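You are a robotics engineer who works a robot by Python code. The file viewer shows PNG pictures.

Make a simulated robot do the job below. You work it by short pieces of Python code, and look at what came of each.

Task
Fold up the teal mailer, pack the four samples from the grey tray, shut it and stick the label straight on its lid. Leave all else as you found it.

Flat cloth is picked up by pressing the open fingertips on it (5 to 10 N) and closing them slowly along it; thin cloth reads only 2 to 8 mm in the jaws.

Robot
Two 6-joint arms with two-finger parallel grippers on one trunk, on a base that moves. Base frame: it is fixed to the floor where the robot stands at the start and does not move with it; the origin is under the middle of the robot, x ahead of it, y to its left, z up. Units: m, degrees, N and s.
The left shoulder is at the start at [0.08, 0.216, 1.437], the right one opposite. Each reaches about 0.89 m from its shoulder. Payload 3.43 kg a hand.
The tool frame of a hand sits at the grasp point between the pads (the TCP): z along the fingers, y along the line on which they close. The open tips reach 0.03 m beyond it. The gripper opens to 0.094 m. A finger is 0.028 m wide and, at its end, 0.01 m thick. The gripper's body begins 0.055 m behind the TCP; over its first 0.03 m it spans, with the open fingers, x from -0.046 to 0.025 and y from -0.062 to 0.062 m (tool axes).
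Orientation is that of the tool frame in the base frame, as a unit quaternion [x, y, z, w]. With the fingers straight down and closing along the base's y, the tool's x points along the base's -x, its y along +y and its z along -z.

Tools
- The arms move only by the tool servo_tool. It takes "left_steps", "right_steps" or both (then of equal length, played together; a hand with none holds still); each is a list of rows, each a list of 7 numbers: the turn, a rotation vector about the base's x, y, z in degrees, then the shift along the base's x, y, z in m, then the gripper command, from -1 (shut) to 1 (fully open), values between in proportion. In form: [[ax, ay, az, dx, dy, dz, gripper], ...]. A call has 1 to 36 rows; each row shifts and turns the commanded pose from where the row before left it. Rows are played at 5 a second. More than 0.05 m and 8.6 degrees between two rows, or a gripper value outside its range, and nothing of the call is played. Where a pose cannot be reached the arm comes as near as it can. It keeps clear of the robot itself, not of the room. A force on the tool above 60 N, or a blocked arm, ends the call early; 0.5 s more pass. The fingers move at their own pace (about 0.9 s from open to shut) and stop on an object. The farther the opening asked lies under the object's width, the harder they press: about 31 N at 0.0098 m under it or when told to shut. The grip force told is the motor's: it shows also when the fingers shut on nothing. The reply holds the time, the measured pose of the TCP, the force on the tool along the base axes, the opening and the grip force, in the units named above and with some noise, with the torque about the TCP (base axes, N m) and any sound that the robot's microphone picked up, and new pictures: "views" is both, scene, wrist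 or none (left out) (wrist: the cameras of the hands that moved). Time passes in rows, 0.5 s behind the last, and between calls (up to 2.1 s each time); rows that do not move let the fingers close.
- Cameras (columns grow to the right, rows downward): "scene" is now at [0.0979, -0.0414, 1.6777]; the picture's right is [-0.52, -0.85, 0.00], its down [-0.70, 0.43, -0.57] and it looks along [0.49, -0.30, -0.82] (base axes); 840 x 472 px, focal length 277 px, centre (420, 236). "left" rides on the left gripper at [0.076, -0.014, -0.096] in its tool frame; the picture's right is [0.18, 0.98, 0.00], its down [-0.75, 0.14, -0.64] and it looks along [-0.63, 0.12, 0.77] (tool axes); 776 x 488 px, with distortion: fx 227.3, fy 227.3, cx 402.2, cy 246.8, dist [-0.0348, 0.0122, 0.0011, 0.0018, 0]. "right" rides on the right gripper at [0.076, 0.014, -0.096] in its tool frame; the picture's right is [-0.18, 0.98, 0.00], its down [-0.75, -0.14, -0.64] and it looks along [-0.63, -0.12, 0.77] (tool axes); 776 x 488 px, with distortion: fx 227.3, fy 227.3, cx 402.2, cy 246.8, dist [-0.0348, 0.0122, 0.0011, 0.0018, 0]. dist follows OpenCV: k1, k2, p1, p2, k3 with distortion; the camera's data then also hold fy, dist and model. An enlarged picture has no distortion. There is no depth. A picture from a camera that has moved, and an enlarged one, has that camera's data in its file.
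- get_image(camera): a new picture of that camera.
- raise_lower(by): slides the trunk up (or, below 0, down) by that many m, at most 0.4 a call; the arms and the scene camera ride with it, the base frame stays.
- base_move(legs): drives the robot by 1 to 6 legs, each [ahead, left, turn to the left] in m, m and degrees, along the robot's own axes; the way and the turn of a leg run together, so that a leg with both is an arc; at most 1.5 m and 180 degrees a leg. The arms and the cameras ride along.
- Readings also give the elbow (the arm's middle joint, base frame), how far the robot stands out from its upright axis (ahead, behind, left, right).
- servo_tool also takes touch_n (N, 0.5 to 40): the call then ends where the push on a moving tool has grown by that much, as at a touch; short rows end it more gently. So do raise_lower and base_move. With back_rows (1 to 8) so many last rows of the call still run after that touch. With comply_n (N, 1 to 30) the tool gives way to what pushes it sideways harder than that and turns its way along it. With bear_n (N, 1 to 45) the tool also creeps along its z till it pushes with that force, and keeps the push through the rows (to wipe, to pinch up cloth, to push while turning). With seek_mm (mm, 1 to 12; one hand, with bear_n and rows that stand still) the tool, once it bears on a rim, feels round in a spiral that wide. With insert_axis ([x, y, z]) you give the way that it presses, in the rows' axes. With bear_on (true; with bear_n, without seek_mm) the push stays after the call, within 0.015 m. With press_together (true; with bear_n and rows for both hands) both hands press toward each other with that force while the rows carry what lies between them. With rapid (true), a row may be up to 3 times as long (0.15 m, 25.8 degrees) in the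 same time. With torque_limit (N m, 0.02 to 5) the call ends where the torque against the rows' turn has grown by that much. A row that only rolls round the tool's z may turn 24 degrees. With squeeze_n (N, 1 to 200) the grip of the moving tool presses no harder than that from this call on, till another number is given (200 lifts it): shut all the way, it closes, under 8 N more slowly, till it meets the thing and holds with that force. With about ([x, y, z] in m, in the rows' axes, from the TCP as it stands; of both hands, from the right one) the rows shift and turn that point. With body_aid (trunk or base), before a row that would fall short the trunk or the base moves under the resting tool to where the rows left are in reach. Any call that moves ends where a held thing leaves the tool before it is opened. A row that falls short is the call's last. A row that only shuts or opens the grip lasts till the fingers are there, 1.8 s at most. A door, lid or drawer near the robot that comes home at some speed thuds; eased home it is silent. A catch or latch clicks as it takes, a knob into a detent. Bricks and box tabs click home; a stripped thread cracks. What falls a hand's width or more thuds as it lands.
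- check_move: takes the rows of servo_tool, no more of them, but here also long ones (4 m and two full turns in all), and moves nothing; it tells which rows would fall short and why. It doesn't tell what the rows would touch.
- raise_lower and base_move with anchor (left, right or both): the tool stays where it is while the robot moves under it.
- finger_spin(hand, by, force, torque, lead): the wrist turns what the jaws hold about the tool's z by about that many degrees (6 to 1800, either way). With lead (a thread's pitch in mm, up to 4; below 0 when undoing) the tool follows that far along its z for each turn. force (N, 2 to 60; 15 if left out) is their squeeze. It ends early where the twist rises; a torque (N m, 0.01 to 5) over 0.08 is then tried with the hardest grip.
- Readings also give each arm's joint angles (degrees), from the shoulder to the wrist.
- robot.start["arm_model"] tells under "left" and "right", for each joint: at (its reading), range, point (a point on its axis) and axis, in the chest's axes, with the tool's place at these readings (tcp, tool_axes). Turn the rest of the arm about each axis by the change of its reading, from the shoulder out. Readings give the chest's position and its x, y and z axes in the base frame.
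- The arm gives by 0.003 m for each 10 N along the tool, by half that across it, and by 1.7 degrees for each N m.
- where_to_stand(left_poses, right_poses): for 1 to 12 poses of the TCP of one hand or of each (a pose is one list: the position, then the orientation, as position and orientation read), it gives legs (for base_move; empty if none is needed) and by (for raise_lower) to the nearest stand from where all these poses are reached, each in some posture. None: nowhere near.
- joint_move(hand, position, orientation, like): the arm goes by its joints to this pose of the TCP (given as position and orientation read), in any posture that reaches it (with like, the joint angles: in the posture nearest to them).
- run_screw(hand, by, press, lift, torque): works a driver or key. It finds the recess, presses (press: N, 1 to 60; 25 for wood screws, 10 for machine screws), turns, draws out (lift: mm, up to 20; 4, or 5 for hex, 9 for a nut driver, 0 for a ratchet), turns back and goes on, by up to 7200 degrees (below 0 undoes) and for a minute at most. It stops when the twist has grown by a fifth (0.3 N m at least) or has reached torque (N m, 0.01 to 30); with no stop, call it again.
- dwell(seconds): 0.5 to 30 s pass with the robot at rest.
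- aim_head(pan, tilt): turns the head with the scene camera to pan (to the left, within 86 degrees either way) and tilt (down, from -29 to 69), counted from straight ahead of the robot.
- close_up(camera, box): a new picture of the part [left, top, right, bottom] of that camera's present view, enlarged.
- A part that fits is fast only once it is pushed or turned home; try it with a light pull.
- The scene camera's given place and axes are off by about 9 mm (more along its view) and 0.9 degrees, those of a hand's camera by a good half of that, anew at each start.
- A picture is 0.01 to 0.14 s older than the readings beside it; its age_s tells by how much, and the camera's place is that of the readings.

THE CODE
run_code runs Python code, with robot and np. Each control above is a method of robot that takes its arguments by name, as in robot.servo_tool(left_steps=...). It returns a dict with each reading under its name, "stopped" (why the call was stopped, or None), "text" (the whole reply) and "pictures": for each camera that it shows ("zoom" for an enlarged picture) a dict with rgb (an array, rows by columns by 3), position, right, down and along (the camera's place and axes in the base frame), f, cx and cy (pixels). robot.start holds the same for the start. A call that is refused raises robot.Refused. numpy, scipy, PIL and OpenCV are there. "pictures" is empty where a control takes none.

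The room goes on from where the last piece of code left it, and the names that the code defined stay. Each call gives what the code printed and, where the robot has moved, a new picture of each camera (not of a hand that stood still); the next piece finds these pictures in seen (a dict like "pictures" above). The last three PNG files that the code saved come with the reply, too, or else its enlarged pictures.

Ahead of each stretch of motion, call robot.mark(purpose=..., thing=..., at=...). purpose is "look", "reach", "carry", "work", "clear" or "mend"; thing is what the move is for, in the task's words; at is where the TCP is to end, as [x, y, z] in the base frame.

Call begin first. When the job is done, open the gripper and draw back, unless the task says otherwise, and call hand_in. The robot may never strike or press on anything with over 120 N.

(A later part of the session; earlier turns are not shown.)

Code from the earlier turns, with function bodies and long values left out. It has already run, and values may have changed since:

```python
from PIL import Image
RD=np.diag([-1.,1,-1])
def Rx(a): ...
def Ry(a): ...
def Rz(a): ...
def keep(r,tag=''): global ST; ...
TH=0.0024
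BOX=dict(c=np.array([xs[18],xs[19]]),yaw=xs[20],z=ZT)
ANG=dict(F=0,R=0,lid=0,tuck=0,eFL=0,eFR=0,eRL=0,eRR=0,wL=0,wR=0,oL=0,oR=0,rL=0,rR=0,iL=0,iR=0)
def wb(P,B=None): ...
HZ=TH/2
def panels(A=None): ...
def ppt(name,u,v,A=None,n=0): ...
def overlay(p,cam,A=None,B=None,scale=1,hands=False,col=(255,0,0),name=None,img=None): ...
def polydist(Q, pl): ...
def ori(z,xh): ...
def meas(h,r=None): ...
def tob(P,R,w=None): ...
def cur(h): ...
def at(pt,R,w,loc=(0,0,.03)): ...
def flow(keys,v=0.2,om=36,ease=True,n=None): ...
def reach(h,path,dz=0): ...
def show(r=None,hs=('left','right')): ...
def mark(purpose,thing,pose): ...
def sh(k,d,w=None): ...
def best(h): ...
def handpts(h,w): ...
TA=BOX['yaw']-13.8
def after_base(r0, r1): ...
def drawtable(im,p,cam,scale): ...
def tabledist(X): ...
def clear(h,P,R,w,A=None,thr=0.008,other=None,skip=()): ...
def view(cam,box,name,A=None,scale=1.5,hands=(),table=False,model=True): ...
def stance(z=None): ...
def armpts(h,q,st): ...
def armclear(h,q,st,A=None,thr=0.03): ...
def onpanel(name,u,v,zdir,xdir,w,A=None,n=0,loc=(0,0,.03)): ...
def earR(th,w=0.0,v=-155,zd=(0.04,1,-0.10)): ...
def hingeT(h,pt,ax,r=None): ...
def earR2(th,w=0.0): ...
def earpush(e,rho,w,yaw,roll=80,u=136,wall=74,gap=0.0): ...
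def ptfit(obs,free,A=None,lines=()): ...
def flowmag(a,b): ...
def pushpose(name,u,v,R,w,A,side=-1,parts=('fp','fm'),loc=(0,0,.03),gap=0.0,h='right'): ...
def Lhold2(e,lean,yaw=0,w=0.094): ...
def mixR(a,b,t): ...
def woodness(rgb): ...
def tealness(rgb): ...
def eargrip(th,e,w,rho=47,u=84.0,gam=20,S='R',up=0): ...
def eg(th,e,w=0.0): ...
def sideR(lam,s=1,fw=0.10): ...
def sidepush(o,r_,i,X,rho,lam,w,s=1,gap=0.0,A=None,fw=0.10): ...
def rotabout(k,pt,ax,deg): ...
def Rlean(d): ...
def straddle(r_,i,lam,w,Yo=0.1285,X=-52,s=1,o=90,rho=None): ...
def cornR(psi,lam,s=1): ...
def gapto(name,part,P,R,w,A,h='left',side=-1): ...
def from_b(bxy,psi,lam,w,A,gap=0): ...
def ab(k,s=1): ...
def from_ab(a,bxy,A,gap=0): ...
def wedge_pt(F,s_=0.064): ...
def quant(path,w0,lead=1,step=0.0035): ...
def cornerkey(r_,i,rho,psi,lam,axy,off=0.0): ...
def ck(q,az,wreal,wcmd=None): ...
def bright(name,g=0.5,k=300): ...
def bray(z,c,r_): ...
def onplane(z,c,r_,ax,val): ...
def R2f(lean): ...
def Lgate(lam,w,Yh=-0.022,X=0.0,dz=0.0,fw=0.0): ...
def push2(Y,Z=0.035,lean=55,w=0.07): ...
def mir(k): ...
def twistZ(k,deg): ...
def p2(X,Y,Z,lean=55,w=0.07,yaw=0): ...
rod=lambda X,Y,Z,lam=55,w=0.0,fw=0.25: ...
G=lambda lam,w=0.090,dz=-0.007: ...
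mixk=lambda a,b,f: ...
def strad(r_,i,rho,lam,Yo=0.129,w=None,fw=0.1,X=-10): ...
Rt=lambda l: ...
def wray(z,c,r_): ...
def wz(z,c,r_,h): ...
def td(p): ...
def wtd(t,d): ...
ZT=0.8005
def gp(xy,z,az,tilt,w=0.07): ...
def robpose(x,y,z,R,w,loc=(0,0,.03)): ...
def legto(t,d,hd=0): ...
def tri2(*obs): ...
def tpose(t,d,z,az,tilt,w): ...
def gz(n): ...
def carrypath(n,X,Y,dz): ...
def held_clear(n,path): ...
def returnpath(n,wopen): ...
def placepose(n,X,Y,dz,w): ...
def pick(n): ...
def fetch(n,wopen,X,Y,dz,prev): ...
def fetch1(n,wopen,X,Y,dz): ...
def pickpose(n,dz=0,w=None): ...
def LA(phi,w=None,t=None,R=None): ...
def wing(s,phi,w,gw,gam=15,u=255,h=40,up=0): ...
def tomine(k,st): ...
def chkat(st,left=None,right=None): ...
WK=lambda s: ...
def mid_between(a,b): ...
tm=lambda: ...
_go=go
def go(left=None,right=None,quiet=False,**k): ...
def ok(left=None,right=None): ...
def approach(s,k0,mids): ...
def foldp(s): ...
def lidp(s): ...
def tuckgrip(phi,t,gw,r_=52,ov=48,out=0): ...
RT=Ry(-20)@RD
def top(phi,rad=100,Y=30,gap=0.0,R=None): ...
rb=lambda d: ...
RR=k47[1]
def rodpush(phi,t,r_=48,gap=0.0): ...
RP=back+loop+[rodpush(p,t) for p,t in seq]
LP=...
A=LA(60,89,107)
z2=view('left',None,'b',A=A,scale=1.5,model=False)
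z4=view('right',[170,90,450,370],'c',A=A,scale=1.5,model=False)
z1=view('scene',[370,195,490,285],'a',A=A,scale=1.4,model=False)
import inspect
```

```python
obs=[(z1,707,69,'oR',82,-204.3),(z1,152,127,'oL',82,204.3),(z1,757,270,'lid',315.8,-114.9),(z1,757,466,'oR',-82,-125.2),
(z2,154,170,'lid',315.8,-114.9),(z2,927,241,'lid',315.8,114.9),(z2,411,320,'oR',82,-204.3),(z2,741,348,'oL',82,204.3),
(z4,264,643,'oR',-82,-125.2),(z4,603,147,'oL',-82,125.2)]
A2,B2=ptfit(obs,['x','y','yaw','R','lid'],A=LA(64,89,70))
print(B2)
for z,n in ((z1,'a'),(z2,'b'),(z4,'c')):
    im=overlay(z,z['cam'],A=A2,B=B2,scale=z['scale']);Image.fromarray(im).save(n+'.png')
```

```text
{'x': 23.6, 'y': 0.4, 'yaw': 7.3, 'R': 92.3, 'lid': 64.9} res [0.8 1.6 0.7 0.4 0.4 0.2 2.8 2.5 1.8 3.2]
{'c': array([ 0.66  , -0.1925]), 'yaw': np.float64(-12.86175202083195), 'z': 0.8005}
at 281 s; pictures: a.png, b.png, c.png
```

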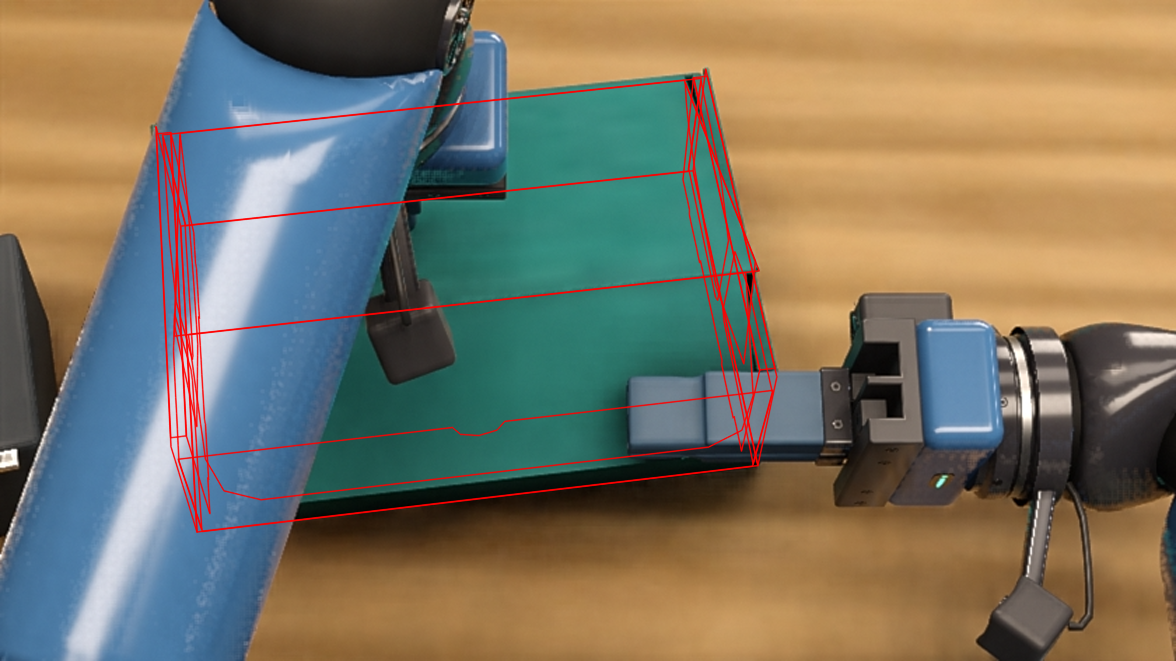

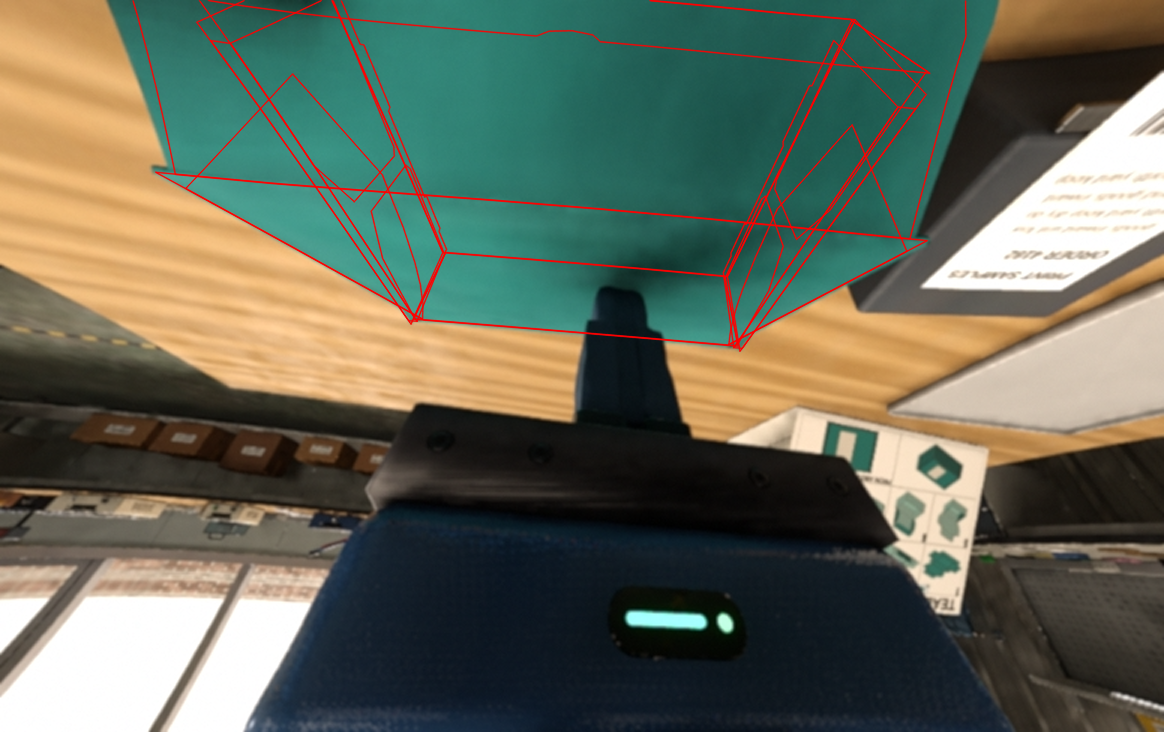

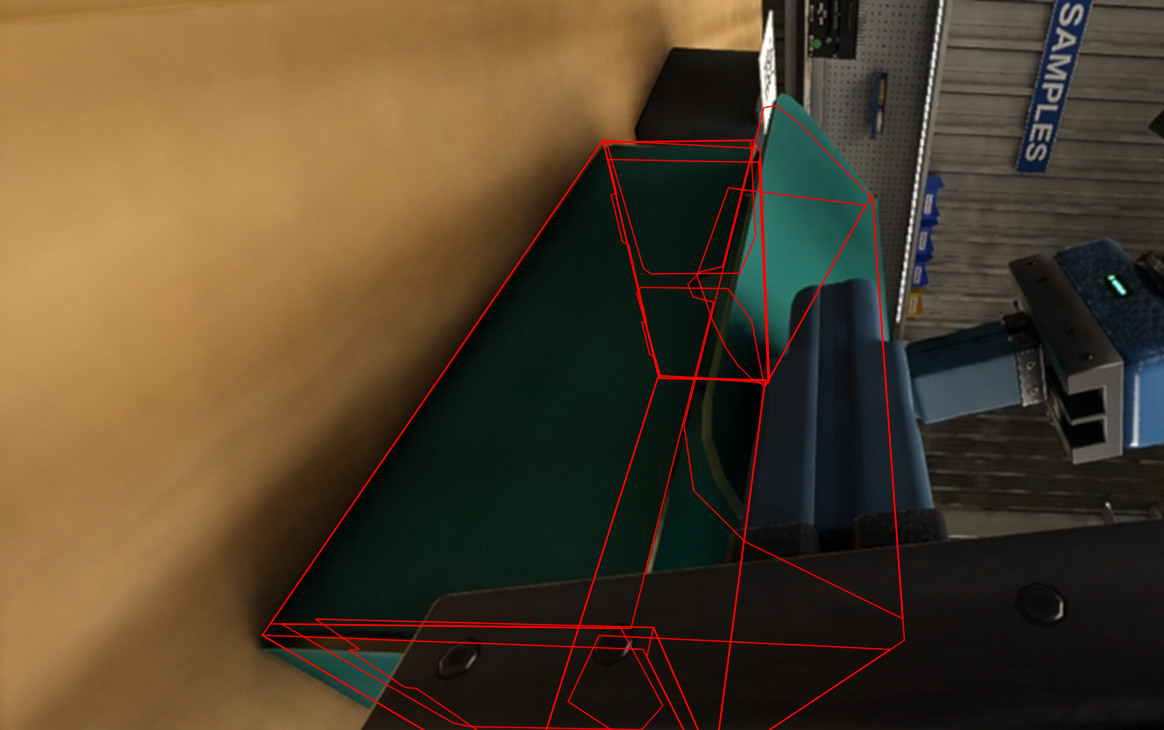

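```python
BOX.update(B2);ANG.update(R=92.3,lid=64.9);print(BOX, td(np.r_[BOX['c'],ZT]))
show()
Pm,Rm,wm=tob(*meas('right'));Pb=wb(best('right'))
for t in (60,62,64,66,68,70):
    A={**ANG,'tuck':t};pl,Rp,tt=panels(A)['tuck'];hp=handpts('right',0);X=np.r_[hp['fp'],hp['fm']]@Rm.T+Pb;Q=(X-tt)@Rp
    Q0=Q.copy();Q0[:,2]=HZ;m=polydist(Q0,pl)<0.0008;g=-(Q[m,2]-HZ)-TH/2;i=g.argmin()
    print(t,'gap',round(g[i]*1e3,1),'r',round(Q[m][i,0]*1e3-315.8,1),'Y',round(Q[m][i,1]*1e3,1),'loc',((X[m][i]-Pb)@Rm*1e3).round(1),'tip',(ppt('tuck',386.5,0,A)*1e3).round(1))
A3,B3=ptfit([(z4,782,95,'tuck',379,105.5),(z4,872,198,'lid',315.8,114.9),(z4,753,145,'F',-159.1,122.8)],['tuck','F'],A={'tuck':66})
print(stance())
KB=at((0.0975,-0.045,0.045),RD,0.08)
pL=flow([cur('left'),(np.array([0.03,0.02,0.172]),mixR(cur('left')[1],RD,.4),0.03),sh(KB,(0.012,0.005,0.055),0.07),sh(KB,(0.008,0,0.01)),sh(KB,(0.004,0,0))],v=0.14)
print(len(pL),reach('left',pL));
for k in pL: print((k[0]*1e3).round(),clear('left',*k,A={**ANG,'tuck':65},thr=0.012,other=cur('right')))
ok(left=pL)
```

```text
{'c': array([ 0.66  , -0.1925]), 'yaw': np.float64(-12.86175202083195), 'z': 0.8005} [0.5773 0.173 ]
left tcp [-18.4  26.  160.9] tip [ -8.2  24.6 132.7] err [ 0.1  0.9 -0. ] [-0.1 -0.  -0.1] w 0.0 fg 20.9 F [ 0.2 -0.6 -0.6] M [ 0.02 -0.03 -0.01]
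right tcp [-119.6  -86.4  120. ] tip [-115.6  -56.6  119.7] err [-1.9 -0.8 -1.4] [-0.3  0.4 -0.1] w 0.0 fg 21.2 F [-1.8  0.6  2. ] M [ 0.   -0.02 -0.02]
t 281.0 chest z 1.3907 stopped: None ["left joints allow a turn about the tool's z of: [190.0, -150.0]", "right joints allow a turn about the tool's z of: [200.0, -140.0]", 'stops so far: 1, the hardest at 82 N']
60 gap -3.7 r 46.7 Y -83.9 loc [-14. -15.   5.] tip [-122.3    0.    95.9]
62 gap -2.0 r 46.8 Y -83.9 loc [-14. -15.   5.] tip [-120.8    0.    94. ]
64 gap -0.4 r 46.8 Y -83.9 loc [-14. -15.   5.] tip [-119.2    0.    92.1]
66 gap 1.2 r 46.7 Y -83.9 loc [-14. -15.   5.] tip [-117.5    0.    90.3]
68 gap 2.9 r 46.6 Y -83.9 loc [-14. -15.   5.] tip [-115.8    0.    88.5]
70 gap 4.5 r 46.5 Y -83.9 loc [-14. -15.   5.] tip [-114.     0.    86.8]
{'tuck': 66.1, 'F': 88.2} res [2.7 2.1 0.9]
(np.float64(-0.6118855300683691), np.float64(0.044942769743744476), 1.3907, np.float64(-7.1382479791680495))
9 {'bad': [(4, 1.8), (5, 31.7), (6, 44.0), (7, 53.0), (8, 54.1)], 'lo': array([-19.,  24.,  12.,  -6., -97.,  18.]), 'hi': array([-17.,  64.,  89.,  -0., -73.,  26.]), 'step': np.float64(39.0)}
[ -6.  25. 165.] {}
[ 21.  22. 171.] {}
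[ 45.  15. 171.] {}
[ 72.  -2. 163.] {}
[ 95. -22. 151.] {}
[108. -37. 136.] {}
[109. -43. 116.] {}
[106. -45.  86.] {'fp-R': 10.7, 'fm-R': 10.7}
[102. -45.  75.] {'fp-R': 6.1, 'fp-lid': 8.2, 'fm-R': 6.1, 'fm-lid': 8.2}
left hand would fall short: row 6, 7, 8 (row 6: the arm is stretched; short by 0.027 m and 3.0 degrees; the last pose is in reach with the trunk moved by -0.2 m; with body_aid the robot looks for a place from which the rows are in reach)
at 281 s; pictures: scene
```

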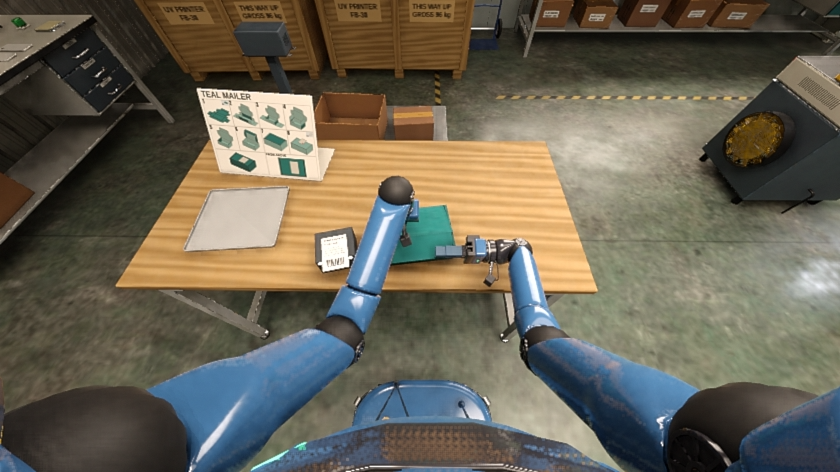

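```python
ANG.update(F=88.0,tuck=65.0)
Aup=LA(59,89,100,R=90.5)
def backpose(R,Y,Z,w,gap=0.001):
    P=np.array([0.13,Y,Z])-R[:,2]*0.03
    hp=handpts('left',w);X=np.r_[hp['fp'],hp['fm']]@R.T+P
    m=X[:,2]<0.079
    if not m.any(): return None
    P[0]-=X[m,0].min()-(0.0825+gap);return (P,R,w)
res=[]
for tilt in (5,10,15,20):
  for lam in (0,10,20,30):
    for roll in (0,-30,-60,-90):
      for Y in (-0.04,-0.02):
        R=Rx(-lam)@Ry(-tilt)@Rz(roll)@RD
        k=backpose(R,Y,0.060,0.0)
        rr=reach('left',[cur('left'),k,sh(k,(0.02,0,0.0)),sh(k,(0.012,0,0.03))])
        if rr['bad']: continue
        c=clear('left',*k,A=Aup,thr=0.03);c={a:b for a,b in c.items() if a.startswith(('cam','body'))}
        res.append((tilt,lam,roll,Y,min(c.values()) if c else 30,rr['hi'],R[:,2].round(2)))
for r_ in res: print(r_)
```

```text
(15, 20, 0, -0.02, -0.9, array([-11.,  50.,  92.,  16., -56.,  18.]), array([ 0.26, -0.33, -0.91]))
(15, 20, -30, -0.02, -1.0, array([-11.,  51.,  92.,  16., -55.,  18.]), array([ 0.26, -0.33, -0.91]))
(15, 20, -60, -0.02, -0.9, array([-11.,  54.,  92.,  17., -52.,  18.]), array([ 0.26, -0.33, -0.91]))
(15, 20, -90, -0.02, -0.4, array([-11.,  50.,  92.,  16., -56.,  18.]), array([ 0.26, -0.33, -0.91]))
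(15, 30, 0, -0.04, -0.9, array([-10.,  55.,  92.,  32., -47.,  18.]), array([ 0.26, -0.48, -0.84]))
(15, 30, 0, -0.02, -0.9, array([ -8.,  48.,  92.,  29., -54.,  18.]), array([ 0.26, -0.48, -0.84]))
(15, 30, -30, -0.02, -1.2, array([ -8.,  49.,  92.,  30., -53.,  18.]), array([ 0.26, -0.48, -0.84]))
(15, 30, -60, -0.02, -1.2, array([ -8.,  51.,  92.,  31., -51.,  18.]), array([ 0.26, -0.48, -0.84]))
(15, 30, -90, -0.02, -1.1, array([ -8.,  49.,  92.,  30., -54.,  18.]), array([ 0.26, -0.48, -0.84]))
(20, 10, 0, -0.04, -1.2, array([-17.,  52.,  92.,   1., -52.,  27.]), array([ 0.34, -0.16, -0.93]))
(20, 10, 0, -0.02, -1.2, array([-15.,  48.,  92.,   1., -57.,  25.]), array([ 0.34, -0.16, -0.93]))
(20, 10, -30, -0.02, -1.2, array([-15.,  50.,  92.,   1., -55.,  18.]), array([ 0.34, -0.16, -0.93]))
(20, 10, -60, -0.02, -0.7, array([-15.,  50.,  92.,   1., -54.,  18.]), array([ 0.34, -0.16, -0.93]))
(20, 10, -90, -0.04, -0.9, array([-17.,  53.,  92.,   1., -51.,  18.]), array([ 0.34, -0.16, -0.93]))
(20, 10, -90, -0.02, -0.9, array([-15.,  48.,  92.,   1., -57.,  18.]), array([ 0.34, -0.16, -0.93]))
(20, 20, 0, -0.04, -1.1, array([-14.,  47.,  92.,  13., -53.,  22.]), array([ 0.34, -0.32, -0.88]))
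(20, 20, 0, -0.02, -1.1, array([-12.,  44.,  92.,  13., -56.,  20.]), array([ 0.34, -0.32, -0.88]))
(20, 20, -30, -0.04, -1.1, array([-14.,  48.,  92.,  13., -51.,  18.]), array([ 0.34, -0.32, -0.88]))
(20, 20, -30, -0.02, -1.1, array([-12.,  45.,  92.,  14., -55.,  18.]), array([ 0.34, -0.32, -0.88]))
(20, 20, -60, -0.04, -0.6, array([-14.,  49.,  92.,  13., -51.,  18.]), array([ 0.34, -0.32, -0.88]))
(20, 20, -60, -0.02, -0.6, array([-12.,  45.,  92.,  14., -54.,  18.]), array([ 0.34, -0.32, -0.88]))
(20, 20, -90, -0.04, -1.1, array([-14.,  47.,  92.,  13., -52.,  18.]), array([ 0.34, -0.32, -0.88]))
(20, 20, -90, -0.02, -1.1, array([-12.,  44.,  92.,  13., -55.,  18.]), array([ 0.34, -0.32, -0.88]))
(20, 30, 0, -0.04, -1.1, array([-11.,  44.,  92.,  26., -50.,  18.]), array([ 0.34, -0.47, -0.81]))
(20, 30, 0, -0.02, -1.1, array([ -9.,  42.,  92.,  27., -53.,  18.]), array([ 0.34, -0.47, -0.81]))
(20, 30, -30, -0.04, -0.6, array([-11.,  45.,  92.,  27., -50.,  18.]), array([ 0.34, -0.47, -0.81]))
(20, 30, -30, -0.02, -0.6, array([ -9.,  43.,  92.,  27., -53.,  18.]), array([ 0.34, -0.47, -0.81]))
(20, 30, -60, -0.04, -1.1, array([-10.,  46.,  92.,  27., -49.,  18.]), array([ 0.34, -0.47, -0.81]))
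(20, 30, -60, -0.02, -1.1, array([ -9.,  44.,  92.,  27., -52.,  18.]), array([ 0.34, -0.47, -0.81]))
(20, 30, -90, -0.04, -1.2, array([-11.,  45.,  92.,  27., -50.,  18.]), array([ 0.34, -0.47, -0.81]))
(20, 30, -90, -0.02, -1.2, array([ -9.,  43.,  92.,  27., -53.,  18.]), array([ 0.34, -0.47, -0.81]))
at 281 s; pictures: none, as the robot has not moved
```

```python
RR2=cur('right')[1]
def rod(phi,t,r_=47,gap=0.0,R=90.5,Y=-57):
    return pushpose('tuck',315.8+r_,Y,RR2,0.0,LA(phi,89,t,R),side=-1,loc=(-0.014,-0.015,.03),gap=gap,h='right')
print('now',cur('right')[0],rod(67.2,64.5,R=92.3)[0])
rp=[cur('right'),rod(62,80),rod(61.5,104),rod(70,97)]
# label poses (left hand from the front)
LY=TA+13
pl_=np.r_[wtd(0.806,0.034),ZT+0.07]
def labR(yaw,pitch,cam=1): return Rz(yaw)@Ry(pitch)@ori((1,0,0),(0,cam,0))
for dz in (0,-0.06,-0.1,-0.14,-0.2):
    print('dz',dz)
    for tilt in (0,5,8):
        k=backpose(Ry(-tilt)@RD,-0.04,0.055,0.07)
        c=clear('left',*k,A=Aup,thr=0.03);c={a:b for a,b in c.items() if a.startswith(('cam','body'))}
        print('  back',tilt,c,reach('left',[cur('left'),sh(k,(0.012,0,0.05)),sh(k,(0.01,0,0.0)),k],dz))
    print('  rod',reach('right',rp,dz))
    for cam in (1,-1):
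        g=tob(pl_,labR(LY,0,cam),0.03);pz=at((-0.035,-0.019,0.095),labR(0,10,cam),0)
        print('  label',cam,reach('left',flow([cur('left'),sh(g,(-0.05,0,0)),g,pz]),dz))
print([l for l in ST['text'].split('\n') if l.startswith(('stands','robot x','trunk','chest'))]);print(td(np.r_[ST['chest position']]))
```

```text
now [-0.1177 -0.0856  0.1214] [-0.1212 -0.0844  0.1181]
dz 0
  back 0 {} {'bad': [(1, 37.4), (2, 53.3), (3, 45.7)], 'lo': array([-20.,  21.,   2.,  -7., -94.,  18.]), 'hi': array([-18.,  69.,  92.,  -0., -65.,  26.]), 'step': np.float64(90.0)}
  back 5 {'cam-lid': 21.4} {'bad': [(1, 23.6), (2, 40.0), (3, 32.4)], 'lo': array([-20.,  21.,   2.,  -7., -94.,  18.]), 'hi': array([-19.,  68.,  92.,  -2., -61.,  27.]), 'step': np.float64(90.0)}
  back 8 {'cam-lid': 14.0} {'bad': [(1, 15.6), (2, 32.4), (3, 24.8)], 'lo': array([-20.,  21.,   2.,  -7., -94.,  18.]), 'hi': array([-19.,  68.,  92.,  -4., -58.,  29.]), 'step': np.float64(90.0)}
  rod {'bad': [], 'lo': array([  6.,  16.,  38.,  87., -97., -40.]), 'hi': array([  8.,  24.,  56.,  88., -96., -31.]), 'step': np.float64(9.0)}
  label 1 {'bad': [], 'lo': array([ -41.,  -26.,   77., -155.,  -94.,    1.]), 'hi': array([  1.,  18., 113.,  -8., -23.,  67.]), 'step': np.float64(16.0)}
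  label -1 {'bad': [(20, 73.4), (21, 143.3), (22, 200.2), (23, 205.3), (24, 200.8), (25, 205.3), (26, 228.9), (27, 267.6), (28, 314.2), (29, 361.6), (30, 407.1), (31, 450.1), (32, 490.4), (33, 527.2), (34, 542.3)], 'lo': array([ -48.,  -28.,   53.,   -6.,  -93., -137.]), 'hi': array([ 12.,  18., 116., 164., -13.,  30.]), 'step': np.float64(26.0)}
dz -0.06
  back 0 {} {'bad': [(1, 22.3), (2, 34.6), (3, 26.9)], 'lo': array([ -20.,   24.,    8.,   -7., -103.,   17.]), 'hi': array([-18.,  70.,  98.,  -0., -74.,  26.]), 'step': np.float64(90.0)}
  back 5 {'cam-lid': 21.4} {'bad': [(1, 6.2), (2, 19.7), (3, 11.9)], 'lo': array([ -20.,   24.,    5.,   -7., -103.,   17.]), 'hi': array([-19.,  71.,  98.,  -2., -68.,  27.]), 'step': np.float64(93.0)}
  back 8 {'cam-lid': 14.0} {'bad': [(2, 10.6), (3, 2.2)], 'lo': array([ -20.,   24.,   11.,   -7., -103.,   17.]), 'hi': array([-19.,  64.,  98.,  -4., -68.,  28.]), 'step': np.float64(75.0)}
  rod {'bad': [], 'lo': array([  6.,  13.,  61.,  89., -97., -24.]), 'hi': array([  8.,  18.,  73.,  89., -96., -18.]), 'step': np.float64(6.0)}
  label 1 {'bad': [], 'lo': array([ -41.,  -30.,   90., -142., -103.,  -10.]), 'hi': array([  1.,  22., 122.,  -9., -15.,  53.]), 'step': np.float64(20.0)}
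  label -1 {'bad': [(20, 53.8), (21, 165.9), (22, 235.7), (23, 244.7), (24, 245.6), (25, 258.4), (26, 293.9), (27, 340.1), (28, 384.1), (29, 423.4), (30, 460.3), (31, 496.3), (32, 531.1), (33, 563.6), (34, 577.2)], 'lo': array([ -50.,  -31.,   63.,   -6., -102., -146.]), 'hi': array([ 12.,  21., 126., 164.,  -7.,  32.]), 'step': np.float64(44.0)}
dz -0.1
  back 0 {} {'bad': [(1, 12.5), (2, 22.5), (3, 14.5)], 'lo': array([ -20.,   27.,    6.,   -7., -110.,   16.]), 'hi': array([-18.,  75., 101.,  -0., -76.,  26.]), 'step': np.float64(96.0)}
  back 5 {'cam-lid': 21.4} {'bad': [(2, 7.1)], 'lo': array([ -20.,   27.,    2.,   -7., -110.,   16.]), 'hi': array([-19.,  72., 101.,  -2., -69.,  27.]), 'step': np.float64(76.0)}
  back 8 {'cam-lid': 14.0} {'bad': [], 'lo': array([ -20.,   27.,   21.,   -7., -110.,   16.]), 'hi': array([-19.,  63., 101.,  -4., -77.,  27.]), 'step': np.float64(66.0)}
  rod {'bad': [], 'lo': array([  6.,  12.,  71.,  89., -97., -16.]), 'hi': array([  8.,  17.,  81.,  90., -96., -10.]), 'step': np.float64(6.0)}
  label 1 {'bad': [], 'lo': array([ -41.,  -32.,   98., -127., -109.,  -19.]), 'hi': array([  1.,  25., 128.,  -9., -11.,  37.]), 'step': np.float64(21.0)}
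  label -1 {'bad': [], 'lo': array([ -41.,  -33.,   98.,   -6., -109.,  -19.]), 'hi': array([ 12.,  25., 132., 110.,  51.,  84.]), 'step': np.float64(74.0)}
dz -0.14
  back 0 {} {'bad': [(0, 2.3), (1, 4.3), (2, 13.6), (3, 3.4)], 'lo': array([ -20.,   31.,   16.,   -7., -115.,   16.]), 'hi': array([-18.,  73., 104.,  -0., -85.,  26.]), 'step': np.float64(87.0)}
  back 5 {'cam-lid': 21.4} {'bad': [(0, 2.3)], 'lo': array([ -20.,   31.,   24.,   -7., -115.,   16.]), 'hi': array([-19.,  65., 104.,  -2., -85.,  26.]), 'step': np.float64(70.0)}
  back 8 {'cam-lid': 14.0} {'bad': [(0, 2.3)], 'lo': array([ -20.,   31.,   35.,   -7., -115.,   16.]), 'hi': array([-19.,  61., 104.,  -4., -87.,  26.]), 'step': np.float64(62.0)}
  rod {'bad': [], 'lo': array([  6.,  12.,  79.,  90., -97.,  -9.]), 'hi': array([  8.,  16.,  88.,  91., -96.,  -3.]), 'step': np.float64(5.0)}
  label 1 {'bad': [(0, 2.7)], 'lo': array([ -41.,  -33.,  104., -102., -115.,  -28.]), 'hi': array([  1.,  28., 134.,  -9., -11.,  13.]), 'step': np.float64(17.0)}
  label -1 {'bad': [(22, 105.9), (23, 83.4), (24, 33.3)], 'lo': array([ -41.,  -34.,  104., -102., -115.,   17.]), 'hi': array([ 12.,  28., 138.,  34.,  -4., 172.]), 'step': np.float64(91.0)}
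dz -0.2
  back 0 {} {'bad': [(0, 57.1), (2, 0.8), (3, 937.6)], 'lo': array([ -20.,   37.,    2.,   -8., -115.,   14.]), 'hi': array([-18.,  94., 106.,   0., 115.,  26.]), 'step': np.float64(203.0)}
  back 5 {'cam-lid': 21.4} {'bad': [(0, 57.1)], 'lo': array([ -20.,   37.,   37.,   -8., -115.,   14.]), 'hi': array([-19.,  67., 106.,  -2., -96.,  26.]), 'step': np.float64(66.0)}
  back 8 {'cam-lid': 14.0} {'bad': [(0, 57.1)], 'lo': array([ -20.,   37.,   43.,   -8., -115.,   14.]), 'hi': array([-19.,  64., 106.,  -4., -97.,  26.]), 'step': np.float64(60.0)}
  rod {'bad': [], 'lo': array([  6.,  13.,  89.,  91., -97.,   2.]), 'hi': array([  8.,  17.,  97.,  92., -96.,   7.]), 'step': np.float64(5.0)}
  label 1 {'bad': [(0, 59.2), (1, 58.3), (2, 50.2), (3, 35.5), (4, 15.5)], 'lo': array([ -41.,  -34.,  109.,  -60., -115.,  -53.]), 'hi': array([  1.,  35., 142., -10., -15.,  12.]), 'step': np.float64(12.0)}
  label -1 {'bad': [(0, 55.1), (1, 46.5), (2, 32.3), (3, 13.2)], 'lo': array([ -41.,  -34.,  110.,  -59., -115.,   16.]), 'hi': array([ 12.,  35., 145.,  23., -12., 147.]), 'step': np.float64(35.0)}
['trunk travel left (down, up): [-0.723, 0.117]', 'robot x, y, heading: [0.0755, -0.0134, -20.0]', 'stands out: [0.615, 0.364, 0.38, 0.373]', 'chest position: [0.0735, -0.0125, 1.3907]', 'chest axes: [[0.9389, -0.3443, -0.0001], [0.3443, 0.9389, 0.0], [0.0001, 0.0, 1.0]]']
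[ 0.5357 -0.4391]
at 281 s; pictures: none, as the robot has not moved
```

```python
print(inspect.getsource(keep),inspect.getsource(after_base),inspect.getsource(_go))
RBk=Ry(-7)@RD
KB=backpose(RBk,-0.035,0.056,0.07,gap=0.0)
pL=flow([cur('left'),(np.array([0.035,0.012,0.165]),mixR(cur('left')[1],RBk,.45),0.03),sh(KB,(0.004,0.006,0.05),0.07),sh(KB,(0.007,0,0.008)),sh(KB,(0.005,0,0))],v=0.14)
print(KB[0],len(pL),reach('left',pL+[KB],-0.12));
for k in pL: print((k[0]*1e3).round(),clear('left',*k,A={**ANG,'tuck':65},thr=0.012,other=cur('right')))
```

```text
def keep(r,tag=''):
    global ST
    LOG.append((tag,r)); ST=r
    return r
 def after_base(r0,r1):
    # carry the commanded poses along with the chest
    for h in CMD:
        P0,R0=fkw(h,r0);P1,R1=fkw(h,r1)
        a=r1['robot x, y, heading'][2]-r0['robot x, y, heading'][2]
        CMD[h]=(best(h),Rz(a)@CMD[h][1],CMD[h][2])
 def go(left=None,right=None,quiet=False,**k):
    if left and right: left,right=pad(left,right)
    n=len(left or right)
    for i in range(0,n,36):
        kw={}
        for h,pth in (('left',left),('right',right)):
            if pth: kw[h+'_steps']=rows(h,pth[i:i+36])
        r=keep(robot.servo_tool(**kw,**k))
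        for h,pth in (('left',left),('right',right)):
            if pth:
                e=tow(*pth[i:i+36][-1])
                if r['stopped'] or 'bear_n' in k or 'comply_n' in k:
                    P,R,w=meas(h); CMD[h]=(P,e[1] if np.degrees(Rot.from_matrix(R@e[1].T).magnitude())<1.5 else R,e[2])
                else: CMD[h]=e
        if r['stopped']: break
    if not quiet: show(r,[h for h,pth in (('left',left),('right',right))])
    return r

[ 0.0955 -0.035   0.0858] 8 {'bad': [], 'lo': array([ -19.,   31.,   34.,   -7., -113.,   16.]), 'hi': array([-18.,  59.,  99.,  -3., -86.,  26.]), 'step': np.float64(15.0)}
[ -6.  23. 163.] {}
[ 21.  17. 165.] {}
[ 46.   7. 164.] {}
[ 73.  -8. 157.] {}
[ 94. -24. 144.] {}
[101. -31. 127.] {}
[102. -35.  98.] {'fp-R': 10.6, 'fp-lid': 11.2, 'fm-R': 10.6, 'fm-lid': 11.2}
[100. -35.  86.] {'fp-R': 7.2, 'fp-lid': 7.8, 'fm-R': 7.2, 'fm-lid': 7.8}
at 281 s; pictures: none, as the robot has not moved
```

```python
mark('mend','teal mailer (back it so it cannot slide)',KB)
r=keep(robot.raise_lower(by=-0.12,anchor='both'));show()
if not r['stopped'] and ok(left=pL):
    go(left=pL)
    za=view('scene',[380,180,500,280],'a',scale=1.4,hands=('left','right'))
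    zb=view('left',None,'b',scale=1.5)
    zc=view('right',[240,60,660,324],'c',scale=1.5)
```

```text
left tcp [-18.4  25.8 161.2] tip [ -8.2  24.4 133. ] err [0.1 0.7 0.3] [-0.1 -0.  -0.1] w 0.0 fg 21.4 F [-1.2 -0.5  0. ] M [ 0.02 -0.01  0.04]
right tcp [-118.7  -86.9  121.7] tip [-114.7  -57.1  121.3] err [-1.  -1.3  0.3] [-0.5  0.3  0.1] w 0.0 fg 21.3 F [-1.1 -0.5  1.5] M [ 0.03  0.02 -0.04]
t 283.4 chest z 1.2707 stopped: None ['stops so far: 1, the hardest at 82 N']
every row is in reach
left tcp [100.  -34.1  86. ] tip [103.6 -34.   56.2] err [-0.5  0.9  0.2] [0.2 0.1 0.1] w 0.0705 fg 0.0 F [-0.4  0.1 -0.3] M [ 0.04 -0.    0.02]
right tcp [-118.7  -86.6  121.4] tip [-114.8  -56.8  121. ] err [-1.1 -1.  -0. ] [-0.5  0.3  0.1] w 0.0 fg 21.6 F [-0.5 -0.2  1.7] M [ 0.01 -0.02 -0.01]
t 285.4 chest z 1.2708 stopped: None ["left joints allow a turn about the tool's z of: [190.0, -140.0]", 'stops so far: 1, the hardest at 82 N']
at 285 s; pictures: scene, left, a.png, b.png, c.png
```

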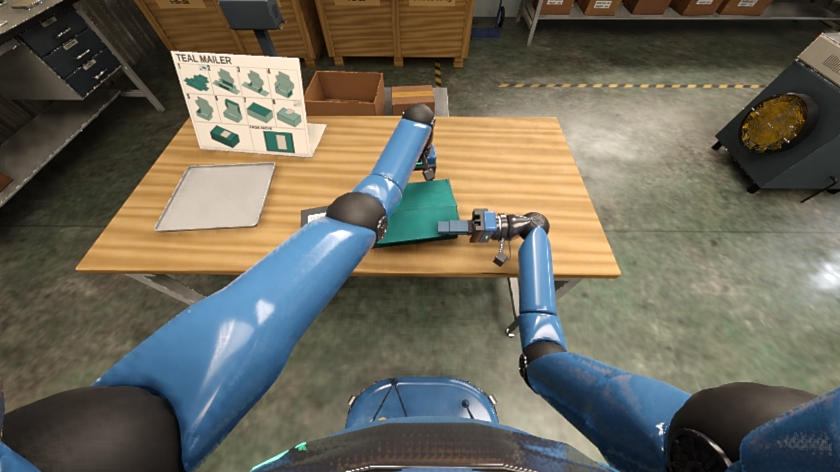

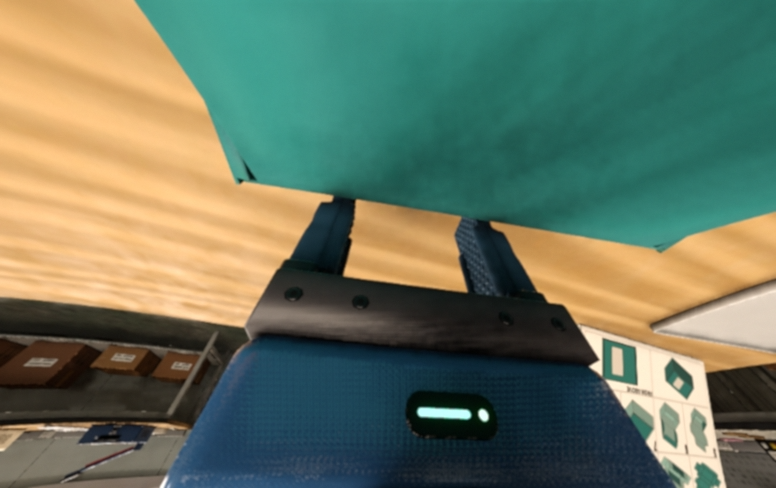

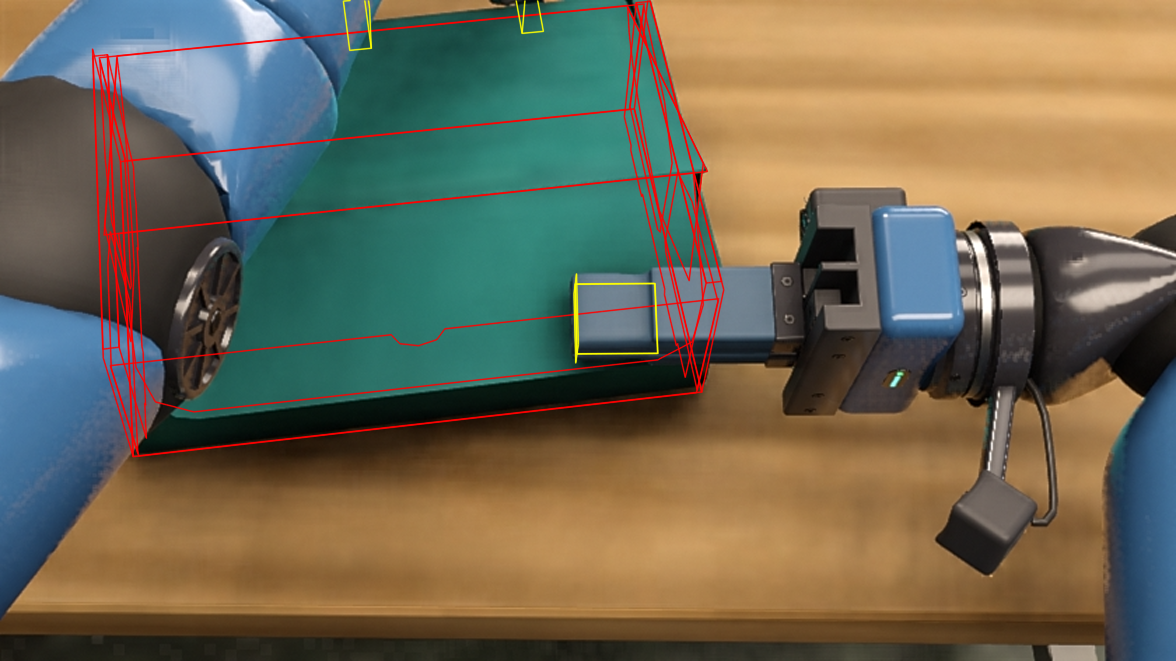

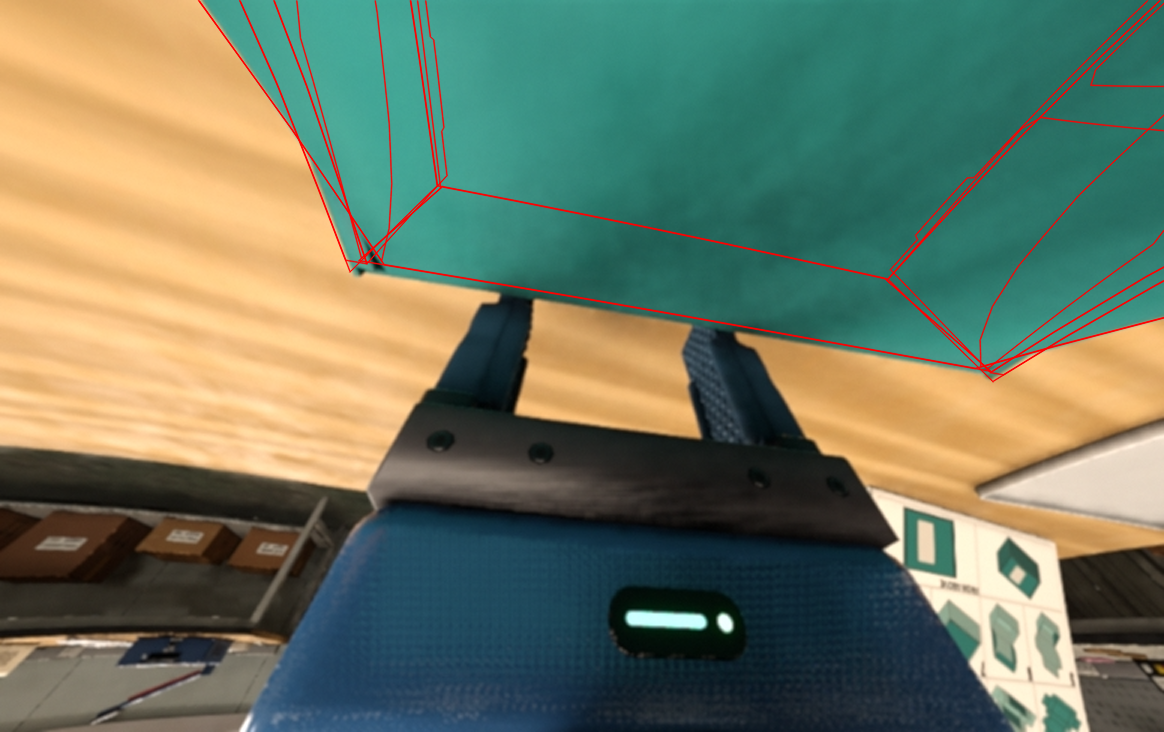

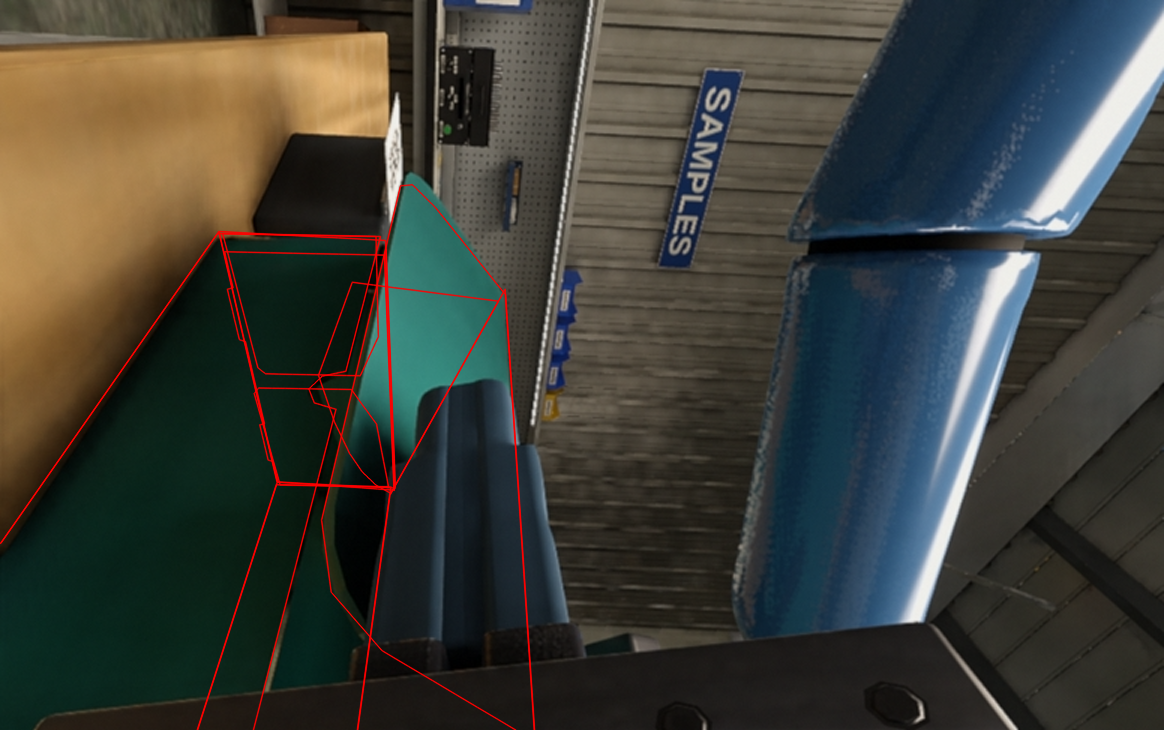

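```python
cx=(0.001,0.001,0.001)
kR=[cur('right'),sh(rod(64.5,69),cx),sh(rod(62,78),cx),sh(rod(61,87),cx),sh(rod(61,95),cx)]
pR=[cur('right')]+flow(kR,v=0.04)
pLb=[sh(KB,(0.001,0,0))]
for k in pR: print((k[0]*1e3).round(1),clear('right',*k,A=LA(61,89,90),thr=0.008,skip=('tuck',)))
mark('work','tuck flap of the teal mailer',pR[-1])
if ok(left=pLb,right=pR):
    go(left=pLb,right=pR)
    Ax=LA(61,89,95)
    za=view('scene',[380,165,500,265],'a',A=Ax,scale=1.4)
    zb=view('left',None,'b',A=Ax,scale=1.5)
    zc=view('right',[240,60,660,324],'c',A=Ax,scale=1.5)
```

```text
[-117.7  -85.6  121.4] {}
[-114.8  -83.6  124.1] {}
[-106.2  -83.4  127.2] {}
[-97.2 -83.4 125. ] {}
[-93.5 -83.4 122.9] {}
every row is in reach
left tcp [ 97.2 -34.3  86.3] tip [101.  -34.2  56.5] err [0.8 0.7 0.5] [ 0.1 -0.3  0.4] w 0.0705 fg 0.1 F [ 5.7 -0.1 -0.9] M [ 0.   -0.06  0.21]
right tcp [-95.4 -83.2 120.4] tip [-91.5 -53.5 120. ] err [-1.9  0.2 -2.5] [-0.5  0.3  0.1] w 0.0 fg 22.0 F [-6.3 -0.3  2.3] M [0.04 0.07 0.08]
t 286.9 chest z 1.2708 stopped: None ["left joints allow a turn about the tool's z of: [190.0, -140.0]", "right joints allow a turn about the tool's z of: [180.0, -160.0]", 'stops so far: 1, the hardest at 82 N']
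at 287 s; pictures: scene, right, a.png, b.png, c.png
```

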